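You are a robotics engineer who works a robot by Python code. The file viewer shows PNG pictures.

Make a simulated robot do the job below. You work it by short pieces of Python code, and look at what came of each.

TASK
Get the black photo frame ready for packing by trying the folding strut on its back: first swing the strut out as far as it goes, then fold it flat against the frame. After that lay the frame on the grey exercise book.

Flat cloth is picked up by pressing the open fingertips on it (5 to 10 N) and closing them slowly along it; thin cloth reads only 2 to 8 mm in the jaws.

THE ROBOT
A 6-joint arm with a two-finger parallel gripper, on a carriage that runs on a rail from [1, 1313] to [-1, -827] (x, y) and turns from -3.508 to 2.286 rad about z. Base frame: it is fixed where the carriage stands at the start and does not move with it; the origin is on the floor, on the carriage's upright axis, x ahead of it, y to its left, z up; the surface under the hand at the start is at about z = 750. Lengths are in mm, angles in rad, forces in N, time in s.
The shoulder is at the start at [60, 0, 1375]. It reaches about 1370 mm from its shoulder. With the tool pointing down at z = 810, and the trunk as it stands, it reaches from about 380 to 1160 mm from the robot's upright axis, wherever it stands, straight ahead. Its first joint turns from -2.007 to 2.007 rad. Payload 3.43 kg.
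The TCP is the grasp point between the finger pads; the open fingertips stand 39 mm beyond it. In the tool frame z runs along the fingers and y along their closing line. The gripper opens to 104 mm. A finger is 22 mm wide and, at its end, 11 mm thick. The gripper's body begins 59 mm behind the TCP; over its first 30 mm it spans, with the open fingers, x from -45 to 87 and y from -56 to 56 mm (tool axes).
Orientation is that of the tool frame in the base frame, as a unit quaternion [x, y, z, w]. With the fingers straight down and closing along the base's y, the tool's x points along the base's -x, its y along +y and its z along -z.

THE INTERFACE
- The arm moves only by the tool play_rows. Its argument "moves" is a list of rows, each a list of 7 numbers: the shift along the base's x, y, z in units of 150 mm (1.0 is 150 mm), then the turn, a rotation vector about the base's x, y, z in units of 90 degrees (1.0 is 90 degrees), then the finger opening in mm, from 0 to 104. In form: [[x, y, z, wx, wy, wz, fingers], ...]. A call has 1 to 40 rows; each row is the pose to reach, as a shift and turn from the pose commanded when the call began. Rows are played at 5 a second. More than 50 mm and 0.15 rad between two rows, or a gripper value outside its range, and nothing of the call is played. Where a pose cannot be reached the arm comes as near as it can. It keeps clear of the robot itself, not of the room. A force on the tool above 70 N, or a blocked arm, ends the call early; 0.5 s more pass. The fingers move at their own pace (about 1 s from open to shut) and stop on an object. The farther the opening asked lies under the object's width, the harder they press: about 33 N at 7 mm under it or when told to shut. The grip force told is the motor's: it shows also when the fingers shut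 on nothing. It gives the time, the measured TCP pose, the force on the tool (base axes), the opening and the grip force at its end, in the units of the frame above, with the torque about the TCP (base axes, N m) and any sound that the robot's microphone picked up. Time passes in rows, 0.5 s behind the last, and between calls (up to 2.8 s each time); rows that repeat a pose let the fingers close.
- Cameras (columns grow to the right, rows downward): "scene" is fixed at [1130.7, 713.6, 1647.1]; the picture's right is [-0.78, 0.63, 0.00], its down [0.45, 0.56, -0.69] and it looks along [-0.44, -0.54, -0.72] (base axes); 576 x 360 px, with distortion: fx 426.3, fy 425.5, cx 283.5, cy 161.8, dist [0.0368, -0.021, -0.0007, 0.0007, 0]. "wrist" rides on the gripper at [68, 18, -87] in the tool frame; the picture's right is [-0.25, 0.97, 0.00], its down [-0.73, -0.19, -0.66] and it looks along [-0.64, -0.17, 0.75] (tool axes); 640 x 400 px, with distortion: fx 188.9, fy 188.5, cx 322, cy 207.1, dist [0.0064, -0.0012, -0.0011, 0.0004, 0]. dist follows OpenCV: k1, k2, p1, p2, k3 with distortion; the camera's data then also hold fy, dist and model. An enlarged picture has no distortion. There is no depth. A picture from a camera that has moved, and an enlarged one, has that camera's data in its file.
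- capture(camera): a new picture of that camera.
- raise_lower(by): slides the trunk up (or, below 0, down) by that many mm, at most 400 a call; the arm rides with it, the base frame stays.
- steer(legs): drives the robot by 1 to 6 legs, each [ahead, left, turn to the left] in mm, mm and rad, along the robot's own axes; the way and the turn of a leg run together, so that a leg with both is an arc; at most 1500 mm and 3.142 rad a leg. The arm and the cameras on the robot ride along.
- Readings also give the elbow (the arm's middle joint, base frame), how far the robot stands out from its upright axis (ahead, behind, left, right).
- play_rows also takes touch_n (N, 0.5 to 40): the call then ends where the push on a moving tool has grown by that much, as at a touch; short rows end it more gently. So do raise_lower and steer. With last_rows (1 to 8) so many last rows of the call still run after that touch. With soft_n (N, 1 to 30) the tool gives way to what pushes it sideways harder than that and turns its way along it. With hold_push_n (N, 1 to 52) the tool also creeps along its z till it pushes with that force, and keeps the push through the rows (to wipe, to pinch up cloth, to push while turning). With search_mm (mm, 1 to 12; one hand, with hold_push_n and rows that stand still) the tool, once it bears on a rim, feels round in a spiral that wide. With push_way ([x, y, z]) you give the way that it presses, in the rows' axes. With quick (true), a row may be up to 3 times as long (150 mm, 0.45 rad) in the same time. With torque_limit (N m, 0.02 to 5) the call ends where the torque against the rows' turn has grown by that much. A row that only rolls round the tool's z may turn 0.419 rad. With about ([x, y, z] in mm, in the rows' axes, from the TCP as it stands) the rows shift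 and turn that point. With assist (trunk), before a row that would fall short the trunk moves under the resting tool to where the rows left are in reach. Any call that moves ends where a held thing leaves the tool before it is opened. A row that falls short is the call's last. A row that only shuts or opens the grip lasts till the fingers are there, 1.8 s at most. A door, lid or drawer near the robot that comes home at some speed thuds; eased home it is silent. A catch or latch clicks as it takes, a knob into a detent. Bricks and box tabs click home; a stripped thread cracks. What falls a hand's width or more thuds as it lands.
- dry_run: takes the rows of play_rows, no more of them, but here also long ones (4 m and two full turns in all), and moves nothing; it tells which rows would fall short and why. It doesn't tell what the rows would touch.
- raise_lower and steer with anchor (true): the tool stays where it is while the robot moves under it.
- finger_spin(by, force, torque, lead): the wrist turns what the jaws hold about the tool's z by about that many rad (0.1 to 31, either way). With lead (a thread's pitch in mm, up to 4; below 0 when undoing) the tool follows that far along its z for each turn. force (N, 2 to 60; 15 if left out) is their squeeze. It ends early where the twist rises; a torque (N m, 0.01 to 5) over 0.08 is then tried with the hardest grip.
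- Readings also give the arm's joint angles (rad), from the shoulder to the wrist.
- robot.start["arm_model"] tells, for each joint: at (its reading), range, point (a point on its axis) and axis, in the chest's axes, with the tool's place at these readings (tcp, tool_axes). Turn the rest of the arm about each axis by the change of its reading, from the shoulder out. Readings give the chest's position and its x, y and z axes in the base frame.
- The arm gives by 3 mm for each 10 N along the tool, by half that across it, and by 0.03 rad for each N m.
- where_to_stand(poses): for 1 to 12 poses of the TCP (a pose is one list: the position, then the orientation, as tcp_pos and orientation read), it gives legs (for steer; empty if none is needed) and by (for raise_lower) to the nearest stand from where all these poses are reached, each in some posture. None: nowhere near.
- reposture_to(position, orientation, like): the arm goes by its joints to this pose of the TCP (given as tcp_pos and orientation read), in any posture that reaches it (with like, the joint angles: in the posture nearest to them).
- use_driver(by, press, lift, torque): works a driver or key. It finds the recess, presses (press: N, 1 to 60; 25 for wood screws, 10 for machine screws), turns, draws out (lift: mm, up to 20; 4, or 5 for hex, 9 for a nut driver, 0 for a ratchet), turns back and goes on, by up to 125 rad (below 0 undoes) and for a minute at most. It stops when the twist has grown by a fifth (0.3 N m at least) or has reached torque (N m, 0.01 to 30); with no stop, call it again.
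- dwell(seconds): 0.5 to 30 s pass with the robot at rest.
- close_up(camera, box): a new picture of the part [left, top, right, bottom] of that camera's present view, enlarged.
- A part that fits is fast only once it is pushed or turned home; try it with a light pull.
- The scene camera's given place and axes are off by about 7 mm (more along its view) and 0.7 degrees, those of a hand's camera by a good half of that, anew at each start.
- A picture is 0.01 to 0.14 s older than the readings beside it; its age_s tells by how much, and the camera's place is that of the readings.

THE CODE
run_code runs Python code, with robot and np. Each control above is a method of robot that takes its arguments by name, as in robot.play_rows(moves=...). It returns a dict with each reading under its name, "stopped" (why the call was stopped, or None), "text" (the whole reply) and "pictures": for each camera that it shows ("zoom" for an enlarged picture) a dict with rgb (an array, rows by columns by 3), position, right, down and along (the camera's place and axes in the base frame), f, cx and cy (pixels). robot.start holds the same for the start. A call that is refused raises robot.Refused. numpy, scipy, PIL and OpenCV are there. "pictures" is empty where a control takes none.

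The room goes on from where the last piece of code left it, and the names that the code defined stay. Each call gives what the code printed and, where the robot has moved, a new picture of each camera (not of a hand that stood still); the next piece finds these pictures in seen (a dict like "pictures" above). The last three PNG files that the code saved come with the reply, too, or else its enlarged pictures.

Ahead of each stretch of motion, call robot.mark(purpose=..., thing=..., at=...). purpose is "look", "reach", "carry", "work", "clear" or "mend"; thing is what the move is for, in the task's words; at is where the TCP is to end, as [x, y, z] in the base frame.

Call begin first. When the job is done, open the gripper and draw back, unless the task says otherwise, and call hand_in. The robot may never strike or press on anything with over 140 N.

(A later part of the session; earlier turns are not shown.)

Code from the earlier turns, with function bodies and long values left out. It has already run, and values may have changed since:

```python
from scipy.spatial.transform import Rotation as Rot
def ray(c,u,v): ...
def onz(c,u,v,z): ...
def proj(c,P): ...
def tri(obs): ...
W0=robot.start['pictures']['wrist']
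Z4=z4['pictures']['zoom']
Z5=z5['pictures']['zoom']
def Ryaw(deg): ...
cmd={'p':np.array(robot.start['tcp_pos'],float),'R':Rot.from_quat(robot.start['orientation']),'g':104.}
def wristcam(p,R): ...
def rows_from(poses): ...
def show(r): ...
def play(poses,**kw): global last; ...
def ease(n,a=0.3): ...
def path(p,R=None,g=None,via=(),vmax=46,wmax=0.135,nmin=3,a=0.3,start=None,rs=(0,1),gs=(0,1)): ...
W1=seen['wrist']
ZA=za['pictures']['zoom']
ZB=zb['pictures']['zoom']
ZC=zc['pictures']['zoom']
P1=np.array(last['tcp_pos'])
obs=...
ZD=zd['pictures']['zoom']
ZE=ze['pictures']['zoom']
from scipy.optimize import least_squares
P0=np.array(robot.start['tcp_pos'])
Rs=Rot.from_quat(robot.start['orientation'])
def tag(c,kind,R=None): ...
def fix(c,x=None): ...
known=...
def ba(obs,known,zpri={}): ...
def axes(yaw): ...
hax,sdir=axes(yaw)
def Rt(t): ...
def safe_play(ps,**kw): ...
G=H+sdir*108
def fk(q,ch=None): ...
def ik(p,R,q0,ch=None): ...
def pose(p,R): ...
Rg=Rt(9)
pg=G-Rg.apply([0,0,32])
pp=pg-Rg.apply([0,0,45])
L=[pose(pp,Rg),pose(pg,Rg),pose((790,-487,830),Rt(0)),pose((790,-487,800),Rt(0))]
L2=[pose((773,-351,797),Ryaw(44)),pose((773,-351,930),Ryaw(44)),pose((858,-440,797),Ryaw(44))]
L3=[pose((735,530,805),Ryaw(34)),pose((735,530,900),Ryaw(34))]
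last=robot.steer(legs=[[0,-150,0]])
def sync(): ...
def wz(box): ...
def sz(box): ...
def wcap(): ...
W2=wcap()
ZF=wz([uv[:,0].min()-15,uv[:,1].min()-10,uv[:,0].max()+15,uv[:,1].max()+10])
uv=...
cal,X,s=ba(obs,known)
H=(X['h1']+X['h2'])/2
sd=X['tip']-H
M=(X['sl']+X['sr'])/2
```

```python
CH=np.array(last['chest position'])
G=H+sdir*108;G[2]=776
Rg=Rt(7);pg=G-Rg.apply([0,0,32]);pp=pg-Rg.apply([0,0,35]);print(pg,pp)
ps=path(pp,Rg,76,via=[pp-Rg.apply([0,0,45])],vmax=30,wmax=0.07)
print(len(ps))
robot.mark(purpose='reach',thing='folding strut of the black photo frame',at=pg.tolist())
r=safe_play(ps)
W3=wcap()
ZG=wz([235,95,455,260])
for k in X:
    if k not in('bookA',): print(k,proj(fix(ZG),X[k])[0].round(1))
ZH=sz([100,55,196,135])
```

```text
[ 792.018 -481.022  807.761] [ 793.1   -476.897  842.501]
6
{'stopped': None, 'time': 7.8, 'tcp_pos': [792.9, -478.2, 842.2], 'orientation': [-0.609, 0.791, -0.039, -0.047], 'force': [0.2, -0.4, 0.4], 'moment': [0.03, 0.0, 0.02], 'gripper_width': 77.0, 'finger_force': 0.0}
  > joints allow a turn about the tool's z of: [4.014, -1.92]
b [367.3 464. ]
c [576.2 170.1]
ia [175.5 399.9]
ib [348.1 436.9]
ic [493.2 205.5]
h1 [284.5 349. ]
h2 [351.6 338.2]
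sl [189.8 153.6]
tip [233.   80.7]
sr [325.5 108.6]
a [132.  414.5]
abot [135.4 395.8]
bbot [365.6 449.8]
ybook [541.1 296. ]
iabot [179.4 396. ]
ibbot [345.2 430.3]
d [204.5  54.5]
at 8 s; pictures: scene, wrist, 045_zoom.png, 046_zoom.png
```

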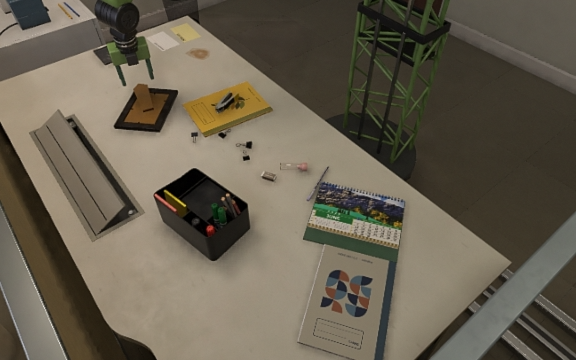

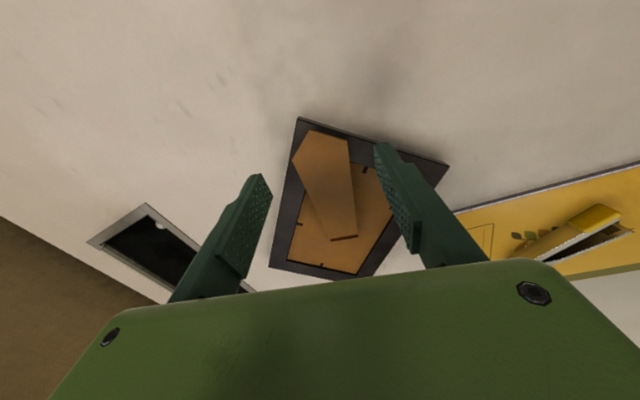

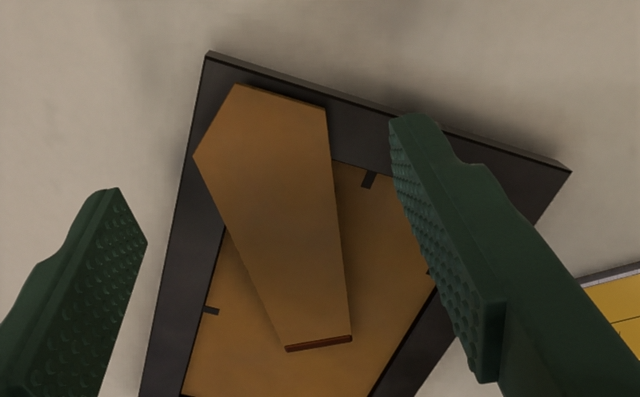

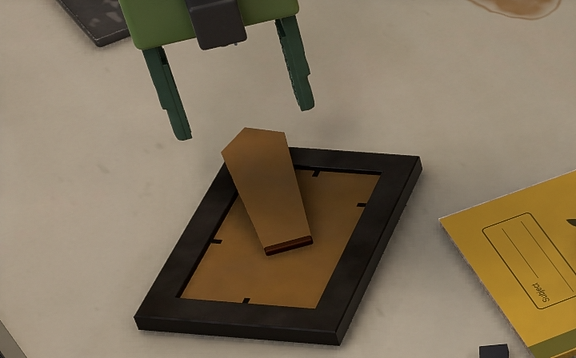

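```python
for k,uv in dict(c=(572,171),h1=(285.5,349),h2=(352,338.5),sl=(192,157),tip=(234,85),sr=(326,110),d=(205,57)).items(): obs[k].append((ZG,*uv))
obs['dbot']=[(ZG,210,50),(ZF,146,9)]
P3=np.array(last['tcp_pos']);R3=Rot.from_quat(last['orientation'])
known_s=known[4:]+[(P3+R3.apply([-11,-38.5,39]),ZH,191,137),(P3+R3.apply([-11,38.5,39]),ZH,301,110)]
known_w=known[:4]+[(P3+R3.apply([11,-38.5,39]),ZG,118,188),(P3+R3.apply([-11,-38.5,39]),ZG,147,243),(P3+R3.apply([11,38.5,39]),ZG,389,121)]
for kn in(known_s+known_w,known_s):
    cal,X,s=ba(obs,kn);print(cal,s.cost)
    for n,p in X.items(): print(n,p,[ (proj(fix(c),p)[0]-(u,v)).round(1).tolist() for c,u,v in obs[n]])
    for p,c,u,v in known_s+known_w: print(proj(fix(c),p)[0]-(u,v),end=' ')
    H=(X['h1']+X['h2'])/2;M=(X['sl']+X['sr'])/2;print(H,M,np.degrees(np.arctan2(*(H-M)[[1,0]])))
```

```text
[ 0.625 -0.041 -1.007  0.008 -0.02   0.005 -4.831  1.997  7.7   -0.
  0.014  0.004] 42.451732885696146
b [ 835.908 -276.346  761.327] [[-1.9, 1.9], [0.2, 1.9], [-1.6, -4.2], [-0.5, -0.5]]
c [ 696.213 -412.939  759.922] [[-1.7, 1.6], [-0.3, 0.4], [0.9, -0.4]]
ia [ 905.323 -378.159  762.839] [[0.4, -0.5], [0.5, 1.1], [-1.0, -1.0]]
ib [ 835.071 -306.741  762.268] [[-0.5, -0.1], [0.1, 0.3], [0.3, -0.5]]
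ic [ 726.519 -413.264  761.851] [[0.4, -1.1], [-0.2, 0.8], [0.1, -1.2]]
h1 [ 834.45  -384.593  763.115] [[0.5, -0.6], [0.8, 0.2], [-0.5, -1.2], [-0.5, 0.4]]
h2 [ 802.81  -375.721  762.776] [[-0.9, -0.3], [0.4, 0.3], [0.4, -1.1], [-0.2, 0.2]]
sl [ 814.377 -490.658  776.17 ] [[0.8, -1.9], [0.3, 0.7], [0.4, -0.1], [-0.5, -0.5]]
tip [ 788.447 -503.966  779.175] [[-0.2, -0.6], [-0.6, 1.5], [1.1, -0.4], [0.1, -0.6]]
sr [ 767.21  -482.367  776.438] [[-0.0, 0.7], [-0.3, -0.3], [0.4, -0.5], [-0.1, 0.6]]
a [ 936.026 -378.24   762.085] [[1.1, -0.2], [0.1, -0.7], [-1.2, 0.8]]
abot [ 936.763 -379.09   750.015] [[0.1, -0.3], [0.2, -0.0]]
bbot [ 836.168 -274.617  750.522] [[-0.1, 0.4], [-0.2, 0.0]]
bookA [716.19  338.698 754.539] [[0.3, 0.0], [-0.2, 0.2]]
ybook [ 717.006 -349.587  751.417] [[-0.3, 0.1], [0.3, -0.1]]
iabot [ 902.204 -378.905  762.16 ] [[-0.1, 0.1], [0.1, -0.1]]
ibbot [ 835.396 -308.477  759.452] [[-0.2, 0.3], [0.3, -0.3]]
d [ 795.362 -514.006  763.602] [[-1.1, 1.1], [1.6, -1.7], [0.1, -0.0]]
dbot [ 795.559 -514.363  750.043] [[-0.3, -0.0], [0.6, -0.1]]
[ 1.177 -0.492] [-1.787 -0.655] [3.391 1.492] [-0.455  1.953] [0.327 4.456] [3.68  8.178] [5.439 4.855] [5.151 3.854] [ -2.406 -14.385] [ 0.504 -9.468] [ -3.354 -15.135] [ 818.63  -380.157  762.945] [ 790.793 -486.512  776.304] 75.33282550038179
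[-2.068 -0.758  0.241  0.009 -0.023  0.006 -3.53   0.986  9.629  0.001
  0.014  0.002] 24.1705938275503
b [ 835.934 -278.168  759.799] [[-2.0, 1.6], [0.3, 1.5], [-1.4, -3.5], [-0.5, -0.4]]
c [ 696.713 -414.64   757.976] [[-2.2, 2.0], [-0.3, 0.4], [0.9, -0.3]]
ia [ 905.566 -379.677  761.329] [[0.7, -0.4], [0.4, 0.9], [-1.1, -0.7]]
ib [ 835.244 -308.394  760.66 ] [[-0.5, -0.0], [0.2, 0.1], [0.2, -0.3]]
ic [ 726.946 -414.912  760.061] [[0.0, -0.8], [0.0, 0.6], [-0.1, -0.8]]
h1 [ 834.829 -386.19   761.48 ] [[0.4, -0.4], [0.7, 0.1], [-0.7, -0.9], [-0.2, 0.4]]
h2 [ 803.201 -377.352  761.089] [[-1.2, -0.0], [0.3, 0.1], [0.2, -0.8], [0.0, 0.2]]
sl [ 814.977 -492.23   774.302] [[0.6, -1.2], [0.2, 0.6], [-0.0, 0.1], [-0.2, -0.5]]
tip [ 789.052 -505.594  777.312] [[-0.5, -0.1], [-0.8, 1.2], [0.7, -0.2], [0.5, -0.6]]
sr [ 767.786 -483.992  774.496] [[-0.3, 1.4], [-0.2, -0.5], [-0.0, -0.3], [0.1, 0.6]]
a [ 936.115 -379.929  760.566] [[1.6, -0.4], [0.2, -0.5], [-1.5, 0.7]]
abot [ 936.951 -381.417  748.131] [[0.1, -0.5], [0.3, -0.0]]
bbot [ 836.008 -276.859  748.542] [[-0.0, 0.0], [-0.0, 0.0]]
bookA [714.961 337.443 752.311] [[0.3, 0.0], [-0.2, 0.2]]
ybook [ 717.252 -351.191  749.705] [[-0.5, 0.2], [0.5, -0.1]]
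iabot [ 902.555 -380.341  760.418] [[0.0, -0.0], [-0.0, 0.0]]
ibbot [ 835.668 -310.021  757.65 ] [[-0.1, 0.1], [0.1, -0.1]]
d [ 796.081 -515.653  761.559] [[-1.2, 1.1], [1.0, -1.5], [0.2, -0.0]]
dbot [ 796.332 -515.962  747.598] [[-0.1, -0.0], [0.1, -0.0]]
[ 1.82  -1.148] [-1.138 -1.458] [4.182 0.72 ] [0.322 1.082] [ 4.703 12.423] [ 7.812 15.864] [13.487 13.303] [12.234 12.021] [ 1.166 -8.373] [ 3.839 -3.669] [ 2.645 -8.482] [ 819.015 -381.771  761.284] [ 791.382 -488.111  774.399] 75.43362157431234
at 8 s; pictures: none, as the robot has not moved
```

```python
M0=Rs.as_matrix();CT=M0.T@np.c_[W0['right'],W0['down'],W0['along']];ct=M0.T@(W0['position']-P0);print(CT,ct)
def toolpose(c):
    R=Rot.from_matrix(np.c_[c['right'],c['down'],c['along']]@CT.T);return c['position']-R.apply(ct),R
for n,c in dict(W0=W0,Z5=Z5,W1=W1,ZA=ZA,ZD=ZD,W2=W2,ZF=ZF,W3=W3,ZG=ZG,seen=seen['wrist']).items():
    p,R=toolpose(c);print(n,p,R.as_quat(),c['f'],c['cx'],c['cy'])
print(P1,P3)
r=robot.capture(camera='wrist');print(r['text'])
def toolray(c,u,v):
    o,d=ray(c,u,v);p,R=toolpose(c);return R.inv().apply(o-p),R.inv().apply(d)
for c,u,v in[(ZD,373,47),(ZD,416,120),(ZE,208,52),(ZE,210,145),(ZF,452,50),(ZF,454,147),(ZG,118,188),(ZG,147,243),(ZG,389,121),(ZG,391,180)]:
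    o,d=toolray(c,u,v);print(o+d*(39-o[2])/d[2])
```

```text
[[-0.255 -0.729 -0.635]
 [ 0.967 -0.192 -0.168]
 [ 0.001 -0.656  0.754]] [ 68.064  18.036 -86.5  ]
W0 [781.8 326.5 947.6] [-0.001  1.     0.     0.   ] 188.9 322.0 207.1
Z5 [781.8 326.5 947.6] [-0.001  1.     0.     0.   ] 681.8 1203.3 96.5
W1 [ 766.157 -360.382  940.848] [-0.521  0.854  0.001  0.002] 188.9 322.0 207.1
ZA [ 766.157 -360.382  940.848] [-0.521  0.854  0.001  0.002] 674.6 540.1 734.3
ZD [ 766.157 -360.382  940.848] [-0.521  0.854  0.001  0.002] 623.6 623.0 155.3
W2 [ 766.093 -508.053  941.013] [-0.519  0.855  0.     0.002] 188.9 322.0 207.1
ZF [ 766.093 -508.053  941.013] [-0.519  0.855  0.     0.002] 635.0 214.4 285.7
W3 [ 793.263 -476.438  841.925] [-0.61   0.79  -0.038 -0.046] 188.9 322.0 207.1
ZG [ 793.263 -476.438  841.925] [-0.61   0.79  -0.038 -0.046] 454.6 265.0 269.1
seen [ 793.263 -476.438  841.925] [-0.61   0.79  -0.038 -0.046] 188.9 322.0 207.1
[ 766.8 -358.4  939.8] [ 792.9 -478.2  842.2]
taken
[  9.434 -57.518  39.   ]
[-12.594 -57.845  39.   ]
[10.103 51.418 39.   ]
[-13.46   51.493  39.   ]
[10.304 51.33  39.   ]
[-11.83   51.371  39.   ]
[  7.29  -46.305  39.   ]
[-15.375 -46.664  39.   ]
[ 7.587 38.517 39.   ]
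[-11.859  37.554  39.   ]
at 8 s; pictures: none, as the robot has not moved
```

```python
P1,R1=toolpose(ZA);P3,R3=toolpose(ZG)
ZI=sz([95,40,191,100])
def kn_for(z104,z77,w77=76.5):
    h=w77/2
    return [(P1+R1.apply([11,-52,z104]),ZD,373,47),(P1+R1.apply([-11,-52,z104]),ZD,416,120),(P1+R1.apply([11,52,z104]),ZE,208,52),(P1+R1.apply([-11,52,z104]),ZE,210,141),
 (P1+R1.apply([-11,-52,z104]),ZC,198,296),(P1+R1.apply([-11,52,z104]),ZC,414,270),
 (P3+R3.apply([-11,-h,z77]),ZH,191,137),(P3+R3.apply([-11,h,z77]),ZH,301,110),
 (P3+R3.apply([11,-h,z77]),ZG,118,188),(P3+R3.apply([-11,-h,z77]),ZG,147,243),(P3+R3.apply([11,h,z77]),ZG,389,121)]
for z77 in(39,36,34,32):
    kn=kn_for(39,z77);c_,X_,s=ba(obs,kn);print(z77,c_,s.cost,X_['sl'],X_['sr'],X_['d'],X_['dbot'])
    print([ (proj(fix(c,c_),p)[0]-(u,v)).round(1).tolist() for p,c,u,v in kn])
```

```text
39 [ 0.519 -0.597  1.51   0.009 -0.019  0.006 -3.823  2.341  7.115  0.001
  0.014  0.003] 40.251616354524344 [ 813.899 -491.393  776.827] [ 766.714 -483.119  777.071] [ 794.929 -514.766  764.214] [ 795.198 -515.089  750.335]
[[-4.8, 2.0], [-0.7, 6.4], [3.2, 1.5], [3.3, 5.6], [0.6, -1.7], [-2.6, -1.8], [4.7, 4.8], [0.1, 5.3], [3.3, -6.8], [5.2, -3.5], [-4.5, -5.4]]
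36 [ 0.247 -0.144  0.912  0.008 -0.02   0.006 -3.825  2.211  6.502  0.001
  0.013  0.003] 31.00554089744283 [ 814.041 -491.264  777.487] [ 766.863 -482.997  777.738] [ 795.075 -514.621  764.858] [ 795.38 -514.93  750.83]
[[-3.6, -0.0], [0.2, 4.3], [2.8, -0.1], [2.9, 3.8], [0.9, -1.0], [-2.3, -1.3], [4.1, 2.4], [-0.4, 2.8], [1.5, -3.1], [4.0, 0.6], [-2.3, -2.3]]
34 [ 0.167  0.575  0.177  0.007 -0.02   0.006 -3.829  2.14   5.897  0.001
  0.013  0.003] 27.453046690073272 [ 814.119 -491.151  778.148] [ 766.952 -482.889  778.403] [ 795.158 -514.49   765.512] [ 795.517 -514.782  751.261]
[[-2.6, -1.8], [1.0, 2.5], [2.2, -1.6], [2.3, 2.2], [1.2, -0.3], [-2.2, -0.7], [3.7, 1.0], [-0.7, 1.4], [0.3, -0.9], [3.2, 3.0], [-1.1, -0.5]]
32 [ 0.192  1.87  -0.977  0.005 -0.02   0.006 -3.808  2.101  5.161  0.001
  0.013  0.003] 27.09336527935874 [ 814.152 -491.067  778.988] [ 767.007 -482.81   779.238] [ 795.204 -514.381  766.345] [ 795.663 -514.644  751.672]
[[-1.5, -3.7], [1.9, 0.4], [1.4, -3.1], [1.5, 0.4], [1.4, 0.7], [-2.1, 0.2], [3.3, -0.1], [-1.0, 0.2], [-0.7, 1.2], [2.5, 5.3], [0.0, 1.3]]
at 8 s; pictures: 049_zoom.png
```

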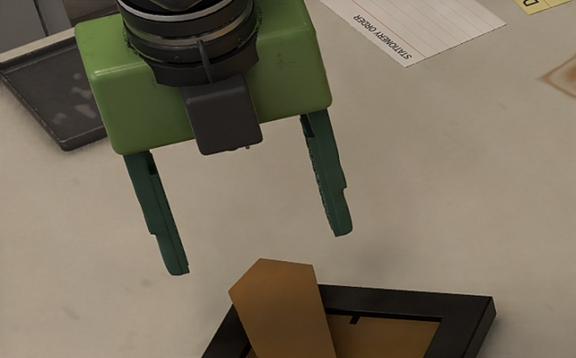

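```python
cal,X,s=ba(obs,kn_for(39,33.5))
H=(X['h1']+X['h2'])/2;M=(X['sl']+X['sr'])/2;print(H,M)
G=M-sdir*1.5-np.array([0,0,1.5])
zt=Rg.apply([0,0,1]);tipc=G+zt*(768.5-G[2])/zt[2];pg=tipc-zt*30.5;print(pg)
robot.mark(purpose='reach',thing='folding strut of the black photo frame',at=pg.tolist())
r=safe_play(path(pg,Rg,62,vmax=10,gs=(0,0.6)),touch_n=3)
W4=wcap();ZJ=wz([235,95,455,260]);ZK=sz([100,62,196,135]);print(toolpose(ZJ)[0])
```

```text
[ 818.32  -380.637  765.28 ] [ 790.551 -486.994  778.473]
[ 791.611 -482.954  798.773]
{'stopped': None, 'time': 10.2, 'tcp_pos': [791.0, -482.2, 798.4], 'orientation': [-0.609, 0.791, -0.039, -0.047], 'force': [-0.6, 0.6, 0.7], 'moment': [-0.01, 0.03, 0.01], 'gripper_width': 62.3, 'finger_force': 0.1}
  > joints allow a turn about the tool's z of: [4.014, -2.094]
[ 791.044 -483.39   798.469]
at 10 s; pictures: scene, wrist, 053_zoom.png, 054_zoom.png
```

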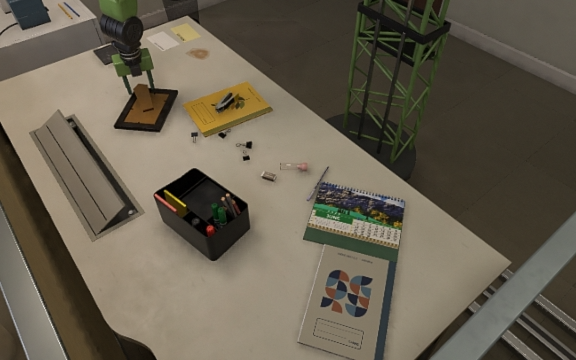

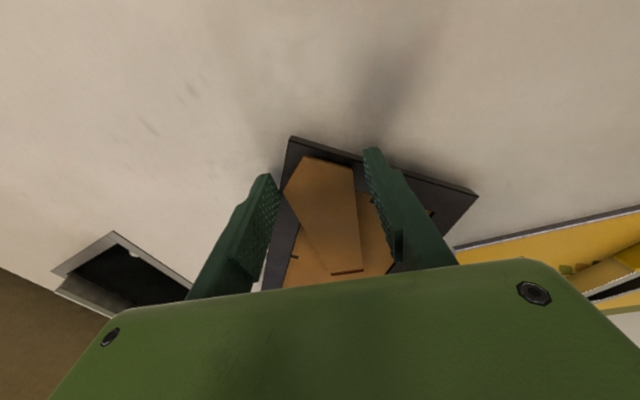

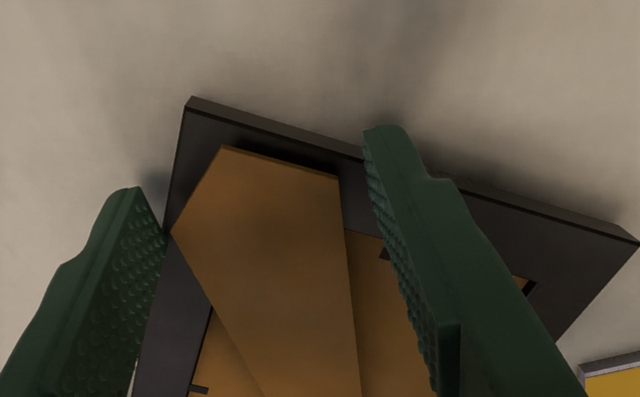

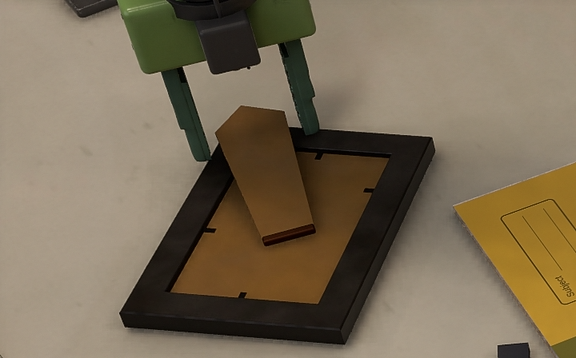

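```python
P4,R4=toolpose(ZJ)
for k,uv in dict(sl=(170,233),tip=(221,148),sr=(339,180),d=(185,106)).items(): obs[k].append((ZJ,*uv))
obs['dbot'].append((ZJ,191,96))
cal,X,s=ba(obs,kn_for(39,33.5));print(cal,s.cost)
def tr(c,u,v):
    o,d=ray(fix(c),u,v);p,R=toolpose(c);return R.inv().apply(o-p),R.inv().apply(d)
def tool_on_y(c,u,v,y):
    o,d=tr(c,u,v);return o+d*(y-o[1])/d[1]
def tool_on_x(c,u,v,x):
    o,d=tr(c,u,v);return o+d*(x-o[0])/d[0]
print('tipL',tool_on_y(ZJ,138,186,-31.1),tool_on_x(ZJ,138,186,10.5),'tipR',tool_on_x(ZJ,363,131,10.5))
for k in('sl','sr','tip','h1','h2','d','c','dbot'): print(k,X[k],R4.inv().apply(X[k]-P4))
H=(X['h1']+X['h2'])/2
robot.mark(purpose='reach',thing='folding strut of the black photo frame',at=pg.tolist())
r=play([(pg,Rg,52),(pg,Rg,44),(pg,Rg,44)])
W5=wcap();ZL=wz([235,95,455,260]);ZM=sz([100,62,196,135]);print(toolpose(ZL)[0])
```

```text
[-0.275  1.106 -0.784  0.007 -0.018  0.007 -5.074  2.309  5.579  0.001
  0.021  0.003] 49.28463173127705
tipL [ 11.073 -31.1    30.875] [ 10.5   -31.668  32.109] tipR [10.5   31.526 31.982]
sl [ 813.791 -492.017  778.099] [  0.136 -24.146  20.585]
sr [ 766.807 -483.806  778.178] [ 4.027 23.391 20.88 ]
tip [ 787.946 -505.639  780.687] [20.007 -2.574 20.345]
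h1 [ 833.741 -385.898  764.777] [-108.402  -16.676   20.82 ]
h2 [ 802.155 -377.084  764.438] [-109.      16.113   21.022]
d [ 794.912 -515.815  764.956] [ 26.143 -11.848  36.954]
c [ 695.703 -414.24   762.433] [-46.886 109.766  30.387]
dbot [ 797.419 -515.104  743.571] [ 22.256 -14.052  58.029]
{'stopped': None, 'time': 11.2, 'tcp_pos': [791.3, -482.9, 798.4], 'orientation': [-0.609, 0.791, -0.039, -0.047], 'force': [0.5, -0.3, -0.2], 'moment': [0.02, -0.05, -0.02], 'gripper_width': 47.9, 'finger_force': 12.8}
  > mean force: [-0.09, -0.28, 0.04]
  > joints allow a turn about the tool's z of: [4.014, -2.094]
[ 791.324 -484.464  797.275]
at 11 s; pictures: scene, wrist, 058_zoom.png, 059_zoom.png
```

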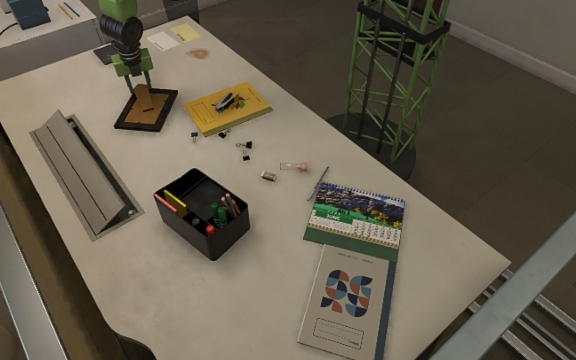

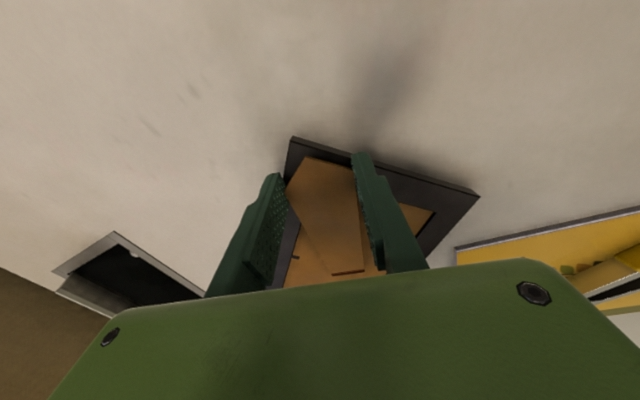

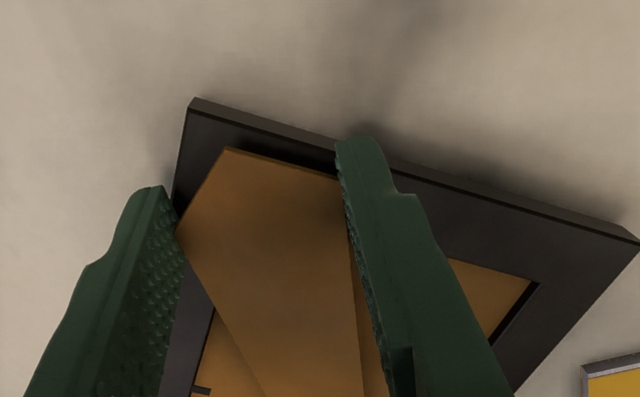

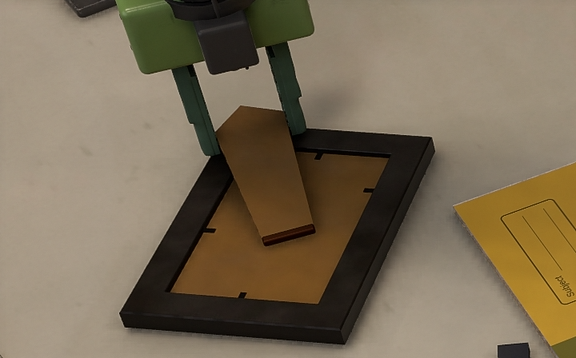

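```python
Hp=H.copy();Hp[2]-=1.0
def arc_pose(t):
    Q=Rot.from_rotvec(hax*np.radians(t-7));return Hp+Q.apply(pg-Hp),Q*Rg
def arc(t0,t1,step=2.0,g=44):
    n=max(2,int(np.ceil(abs(t1-t0)/step)));return [(*arc_pose(t),g) for t in np.linspace(t0,t1,n+1)[1:]]
def cur_t(): return 7+np.degrees((Rot.from_quat(last['orientation'])*Rg.inv()).as_rotvec()@hax)
robot.mark(purpose='work',thing='folding strut of the black photo frame',at=arc_pose(29)[0].tolist())
r=safe_play(arc(7,29),touch_n=2.5)
print(cur_t())
ZN=wz([235,60,495,260]);ZO=sz([100,62,196,135])
```

```text
{'stopped': None, 'time': 13.9, 'tcp_pos': [797.8, -463.1, 834.2], 'orientation': [-0.591, 0.767, -0.154, -0.198], 'force': [-1.4, 0.6, -0.2], 'moment': [-0.04, -0.08, -0.03], 'gripper_width': 47.9, 'finger_force': 11.9}
  > joints allow a turn about the tool's z of: [3.316, -2.618]
29.04679151221358
at 14 s; pictures: scene, wrist, 063_zoom.png, 064_zoom.png
```

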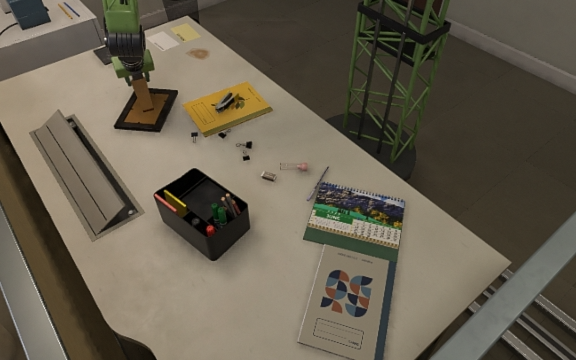

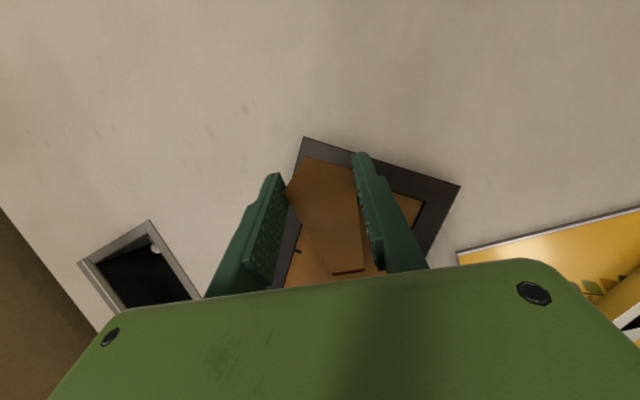

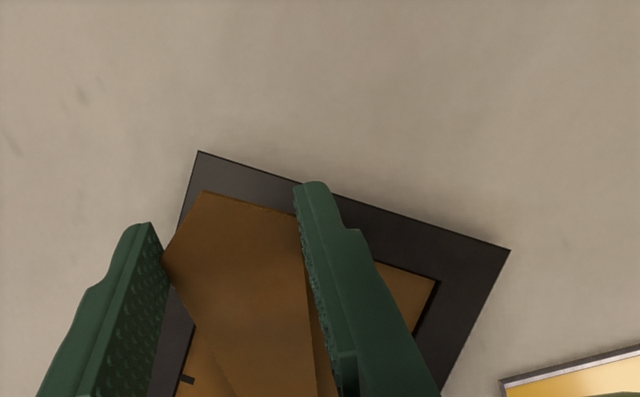

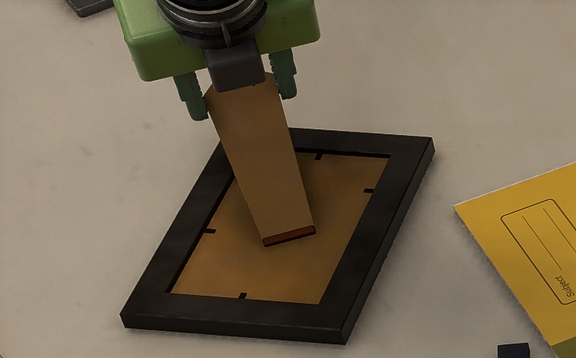

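```python
robot.mark(purpose='work',thing='folding strut of the black photo frame',at=arc_pose(43)[0].tolist())
r=safe_play(arc(29,43,1.5),touch_n=2.0)
print(cur_t())
ZN2=wz([235,60,495,260]);ZO2=sz([100,62,196,135])
```

```text
{'stopped': "stopped in row 5: the force on the tool changed by as much as was asked; the commanded pose now lies on the row's line, as far along as the tool got", 'time': 15.4, 'tcp_pos': [796.8, -457.7, 840.4], 'orientation': [-0.583, 0.759, -0.178, -0.231], 'force': [0.7, -1.4, 0.4], 'moment': [-0.1, -0.18, -0.08], 'gripper_width': 47.9, 'finger_force': 12.5}
  > joints allow a turn about the tool's z of: [3.142, -2.793]
  > stopped in row 5: the force on the tool changed by as much as was asked; the commanded pose now lies on the row's line, as far along as the tool got
33.89281877510504
at 15 s; pictures: scene, wrist, 068_zoom.png, 069_zoom.png
```

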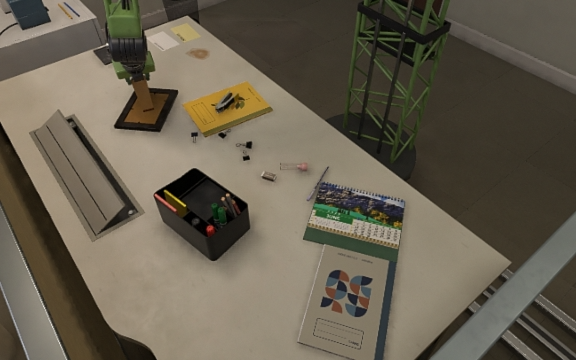

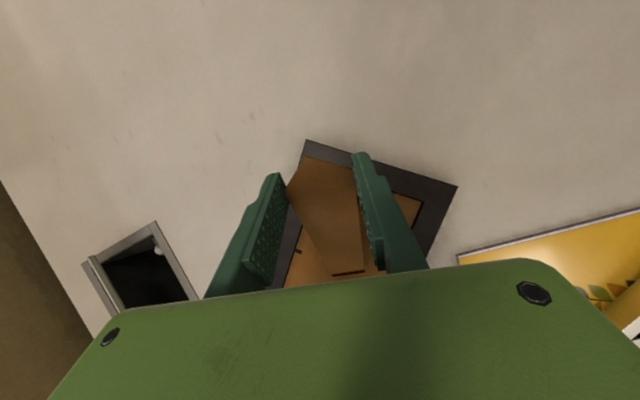

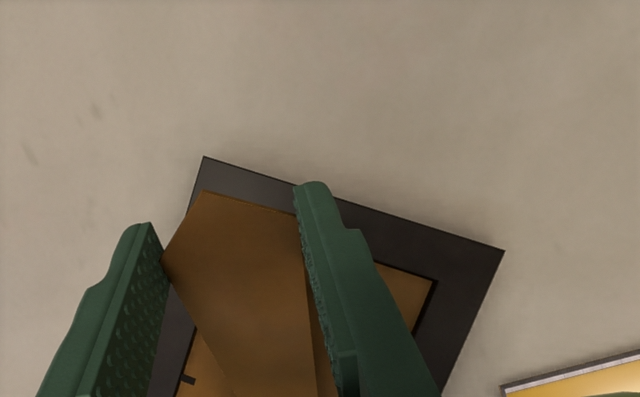

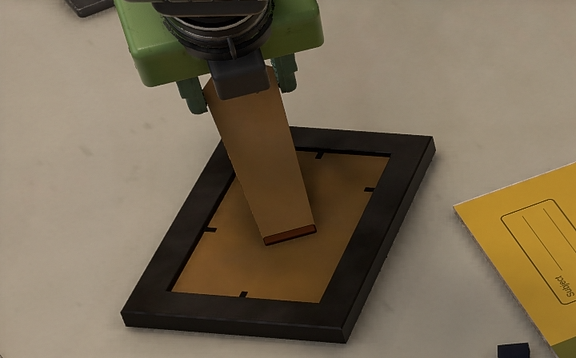

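```python
print(arc_pose(33.9)[0],toolpose(ZN2)[0])
cmd['p'],cmd['R']=arc_pose(33.8)
r=safe_play(arc(33.8,41,1.5),touch_n=4.0)
print(cur_t(),arc_pose(cur_t())[0])
ZN3=wz([235,60,495,260]);ZO3=sz([100,62,196,135])
```

```text
[ 798.527 -456.594  842.394] [ 796.557 -458.786  841.686]
{'stopped': None, 'time': 16.9, 'tcp_pos': [799.8, -447.9, 850.7], 'orientation': [-0.571, 0.739, -0.218, -0.283], 'force': [0.6, -0.6, 1.2], 'moment': [-0.03, -0.01, 0.0], 'gripper_width': 47.9, 'finger_force': 12.5}
  > joints allow a turn about the tool's z of: [3.142, -2.793]
41.86523407015522 [ 801.487 -445.309  852.383]
at 17 s; pictures: scene, wrist, 073_zoom.png, 074_zoom.png
```

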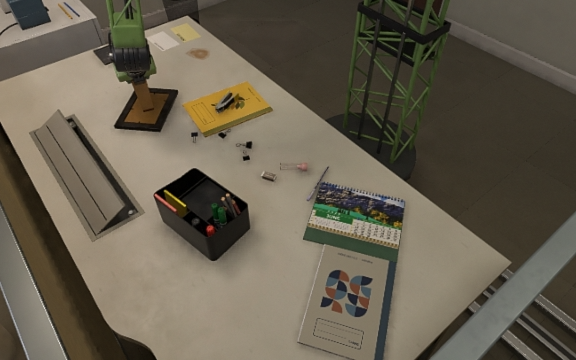

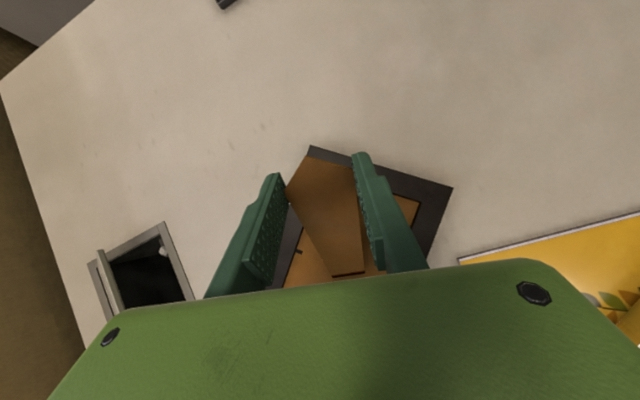

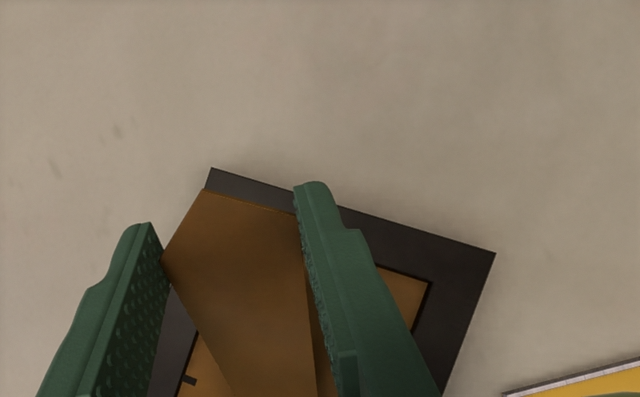

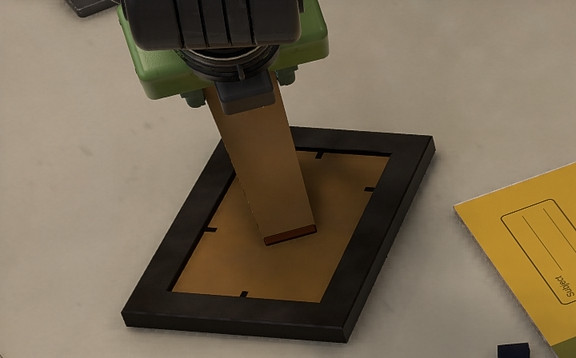

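```python
robot.mark(purpose='work',thing='folding strut of the black photo frame',at=arc_pose(53)[0].tolist())
r=safe_play(arc(41,53,1.7),touch_n=3.5)
print(cur_t(),arc_pose(cur_t())[0])
ZN4=wz([235,60,495,260]);ZO4=sz([100,62,196,135])
```

```text
{'stopped': None, 'time': 18.9, 'tcp_pos': [805.3, -428.0, 860.6], 'orientation': [-0.545, 0.707, -0.273, -0.358], 'force': [0.0, 0.3, -0.2], 'moment': [0.02, 0.03, 0.0], 'gripper_width': 47.9, 'finger_force': 12.7}
  > joints allow a turn about the tool's z of: [3.142, -2.793]
53.52656605636078 [ 806.385 -426.637  863.873]
at 19 s; pictures: scene, wrist, 078_zoom.png, 079_zoom.png
```

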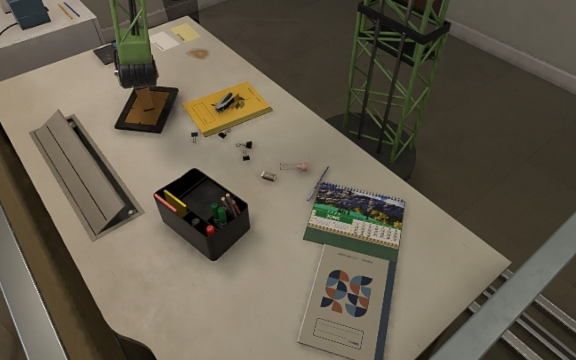

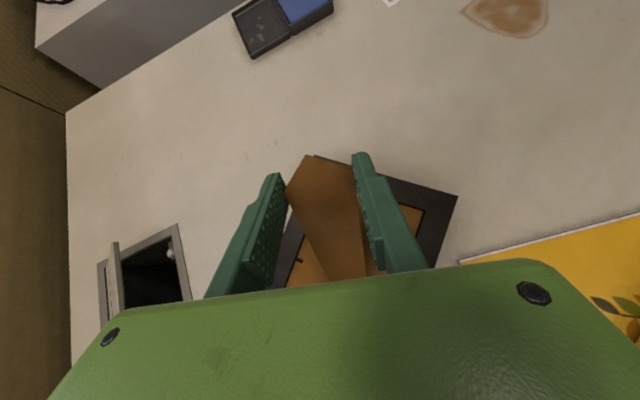

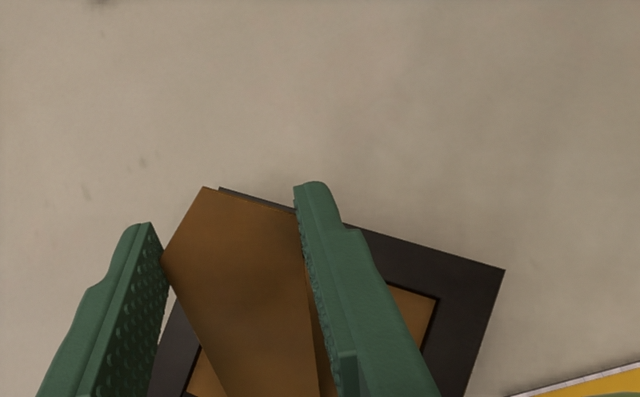

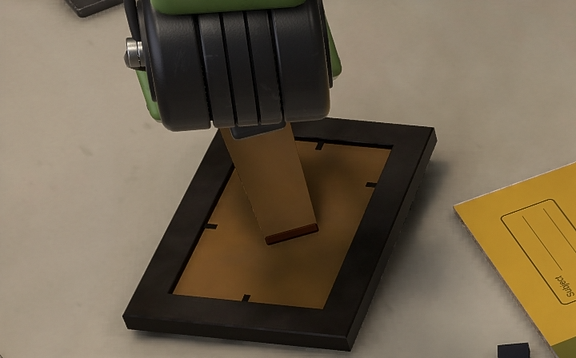

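```python
# frame pose and strut angle at the stop
ref=dict(a=(120,311),b=(342,329),c=(431,137),ia=(169,292),ib=(319,304),ic=(391,154))
now=dict(a=(123,314),b=(347,336),c=(434,127),ia=(172,294),ib=(323,308),ic=(393,145))
names=list(ref);Xf=np.array([X[k] for k in names]);off=proj(fix(ZM),Xf)-np.array([ref[k] for k in names])
def f(x):
    T=lambda P: H+x[:3]+Rot.from_rotvec(x[3:]).apply(P-H)
    return np.r_[(proj(fix(ZO4),T(Xf))-off-np.array([now[k] for k in names])).ravel(),(proj(fix(ZN4),T(np.array([X['c'],X['d'],X['ic']])))-[[506,270],[219,187],[440,298]]).ravel()/3,(T(X['bbot'])[2]-X['bbot'][2])]
s=least_squares(f,np.zeros(6));print(s.x[:3],np.degrees(s.x[3:]@hax),s.cost)
p_,R_=toolpose(ZN4);v=p_+R_.apply([2,0,20.8])-(H+s.x[:3]);print('strut elevation',np.degrees(np.arctan2(v[2],v@sdir)),np.linalg.norm(v))
robot.mark(purpose='work',thing='folding strut of the black photo frame',at=arc_pose(5)[0].tolist())
r=safe_play(arc(53,5,2.4),touch_n=5)
print(cur_t(),arc_pose(cur_t())[0])
ZN5=wz([235,95,495,260]);ZO5=sz([100,62,196,135])
```

```text
[0.256 7.653 6.816] 3.91748801307407 1.8543686305432385
strut elevation 46.51781413915534 108.44840884056717
{'stopped': "stopped in row 20: the force on the tool changed by as much as was asked; the commanded pose now lies on the row's line, as far along as the tool got", 'time': 23.7, 'tcp_pos': [790.5, -484.6, 795.9], 'orientation': [-0.61, 0.791, -0.034, -0.045], 'force': [-0.7, -0.1, -1.0], 'moment': [-0.01, -0.12, -0.02], 'gripper_width': 47.9, 'finger_force': 12.2}
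  > joints allow a turn about the tool's z of: [4.014, -2.094]
  > stopped in row 20: the force on the tool changed by as much as was asked; the commanded pose now lies on the row's line, as far along as the tool got
6.462997765824027 [ 791.529 -483.268  797.789]
at 24 s; pictures: scene, wrist, 083_zoom.png, 084_zoom.png
```

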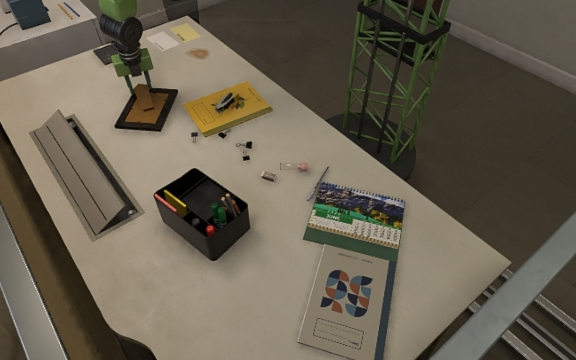

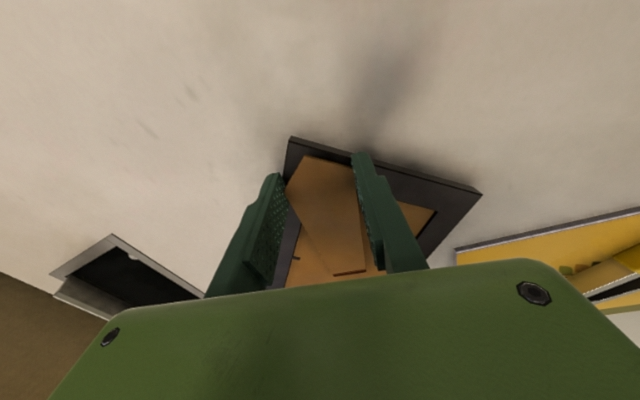

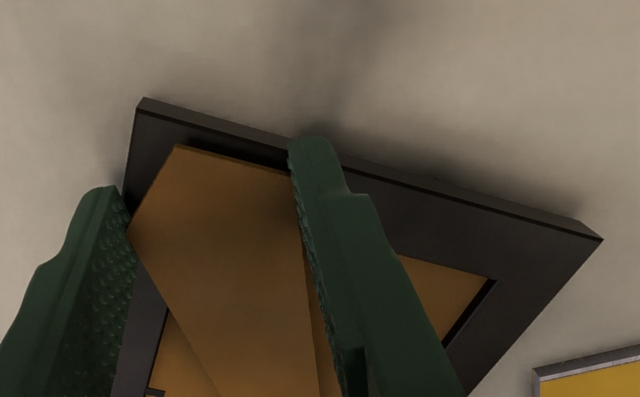

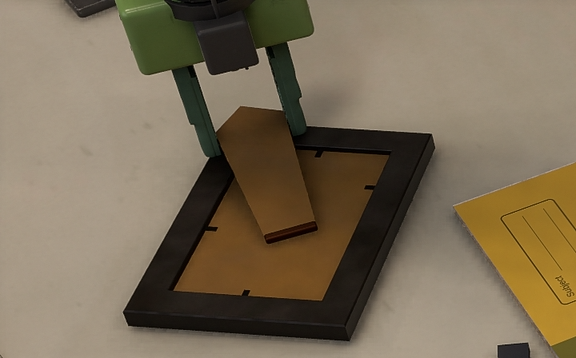

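```python
print('tips48',tool_on_y(ZL,162,185,-24),tool_on_x(ZL,162,185,10.5),tool_on_x(ZL,336,143,10.5))
p0=cmd['p'].copy();Ra=cmd['R']
top=np.array([790.3,-486.0,816.])
robot.mark(purpose='work',thing='folding strut of the black photo frame',at=[790.3,-486,791])
ps=[(p0+[0,0,1],Ra,58),(p0+[0,0,2.5],Ra,58),(p0+[0,0,7],Rt(5.5),58),(p0+[0,-0.5,14],Rt(3.5),58),(top-[0,0,1],Rt(1.5),58),(top,Rt(0.5),50),(top,Rt(0.5),22),(top-[0,0,4],Rt(0.5),22)]
r=safe_play(ps)
ZP=wz([235,95,455,260]);ZQ=sz([100,62,196,135])
```

```text
tips48 [ 10.248 -24.     29.661] [ 10.5   -23.788  29.131] [10.5   24.167 28.931]
{'stopped': None, 'time': 26.6, 'tcp_pos': [790.3, -486.7, 811.0], 'orientation': [-0.61, 0.792, -0.006, -0.004], 'force': [0.3, 0.7, -0.6], 'moment': [0.0, 0.0, 0.0], 'gripper_width': 22.2, 'finger_force': 0.0}
  > joints allow a turn about the tool's z of: [4.712, -1.396]
at 27 s; pictures: scene, wrist, 088_zoom.png, 089_zoom.png
```

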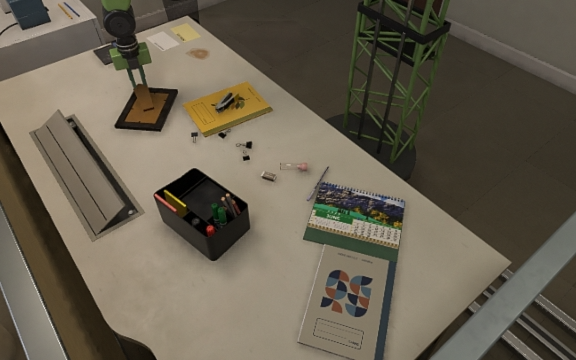

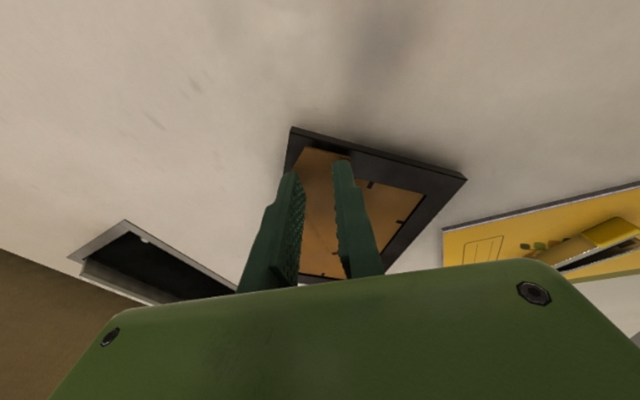

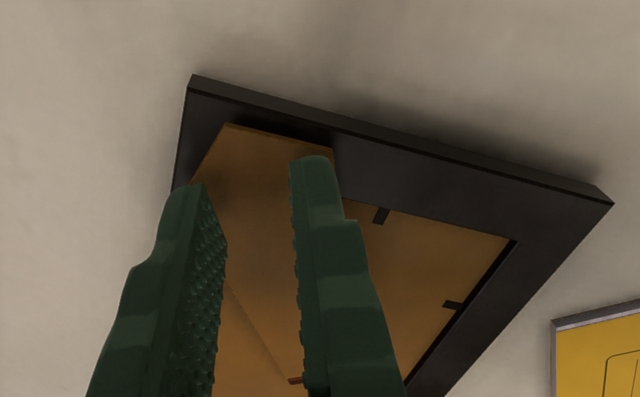

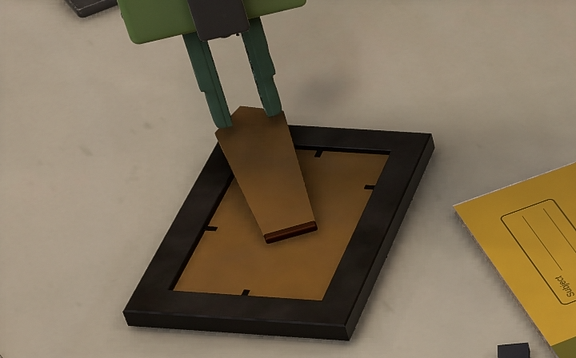

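```python
print('tips22',tool_on_y(ZP,202,183,-11),tool_on_x(ZP,202,183,10.5),tool_on_x(ZP,290,161,10.5))
p0=cmd['p'].copy()
zs=[808,804,800,797,795,793.5,792,790.5,789,787.5,786,784.5]
r=safe_play([(np.array([p0[0],p0[1],z]),Rt(0.5),22) for z in zs],touch_n=6)
ZP2=wz([235,95,455,260]);ZQ2=sz([100,62,196,135]);print(toolpose(ZP2)[0])
```

```text
tips22 [ 11.522 -11.     22.633] [ 10.5   -11.622  24.689] [10.5   12.001 25.152]
{'stopped': "stopped in row 11: the force on the tool changed by as much as was asked; the commanded pose now lies on the row's line, as far along as the tool got", 'time': 29.2, 'tcp_pos': [790.5, -486.0, 791.1], 'orientation': [-0.61, 0.792, -0.005, -0.004], 'force': [-0.7, 0.5, 1.0], 'moment': [0.03, 0.01, -0.01], 'gripper_width': 22.2, 'finger_force': 0.0}
  > joints allow a turn about the tool's z of: [4.712, -1.396]
  > stopped in row 11: the force on the tool changed by as much as was asked; the commanded pose now lies on the row's line, as far along as the tool got
[ 791.016 -486.279  791.382]
at 29 s; pictures: scene, wrist, 093_zoom.png, 094_zoom.png
```

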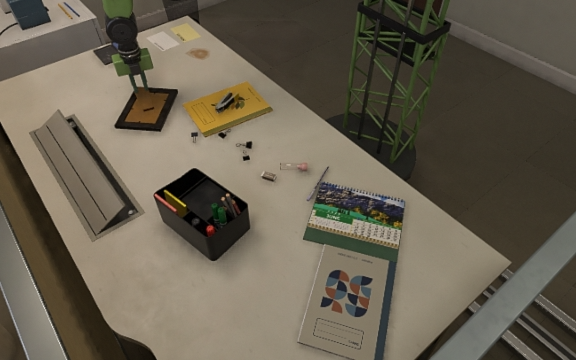

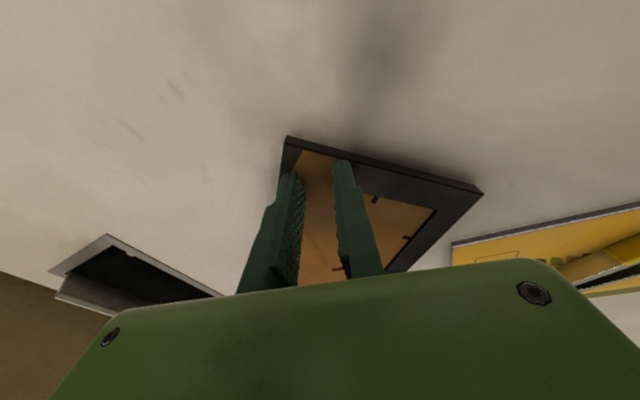

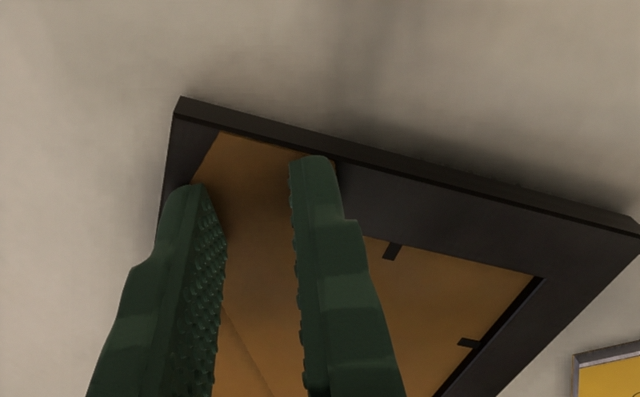

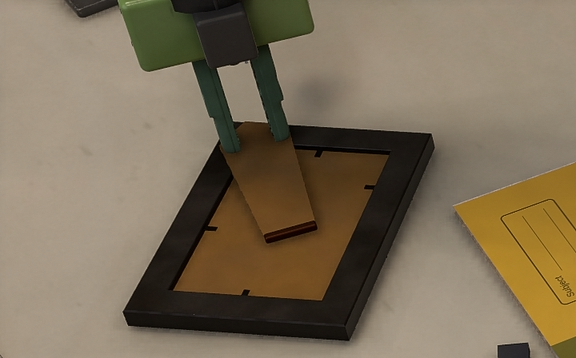

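```python
ZR=wz([385,175,492,275]);ZS=sz([110,78,186,138]);ZT=sz([140,150,430,290])
for k in X:
    if k in('a','b','c','d','ia','ib','ic','h1','h2'): print(k,X[k],proj(fix(ZS),X[k])[0].round(1),proj(fix(ZR),X[k])[0].round(1))
```

```text
b [ 834.817 -278.238  762.417] [352.3 306.1] [ 44.  531.7]
c [ 695.703 -414.24   762.433] [462.7  72.2] [502.4  91.2]
ia [ 904.65  -379.547  763.982] [139.5 258.9] [-303.7  453.5]
ib [ 834.223 -308.284  763.347] [325.8 273.6] [ 12.1 498.3]
ic [ 725.852 -414.702  763.522] [414.   91.5] [326.3 154. ]
h1 [ 833.741 -385.898  764.777] [258.8 195.5] [-100.6  381.7]
h2 [ 802.155 -377.084  764.438] [320.4 180. ] [ 26.8 364.5]
a [ 935.131 -379.872  763.016] [ 84.4 284.9] [-382.6  473.1]
d [ 794.912 -515.815  764.956] [219.   51.5] [-278.5 -120.7]
at 29 s; pictures: 096_zoom.png, 097_zoom.png, 098_zoom.png
```

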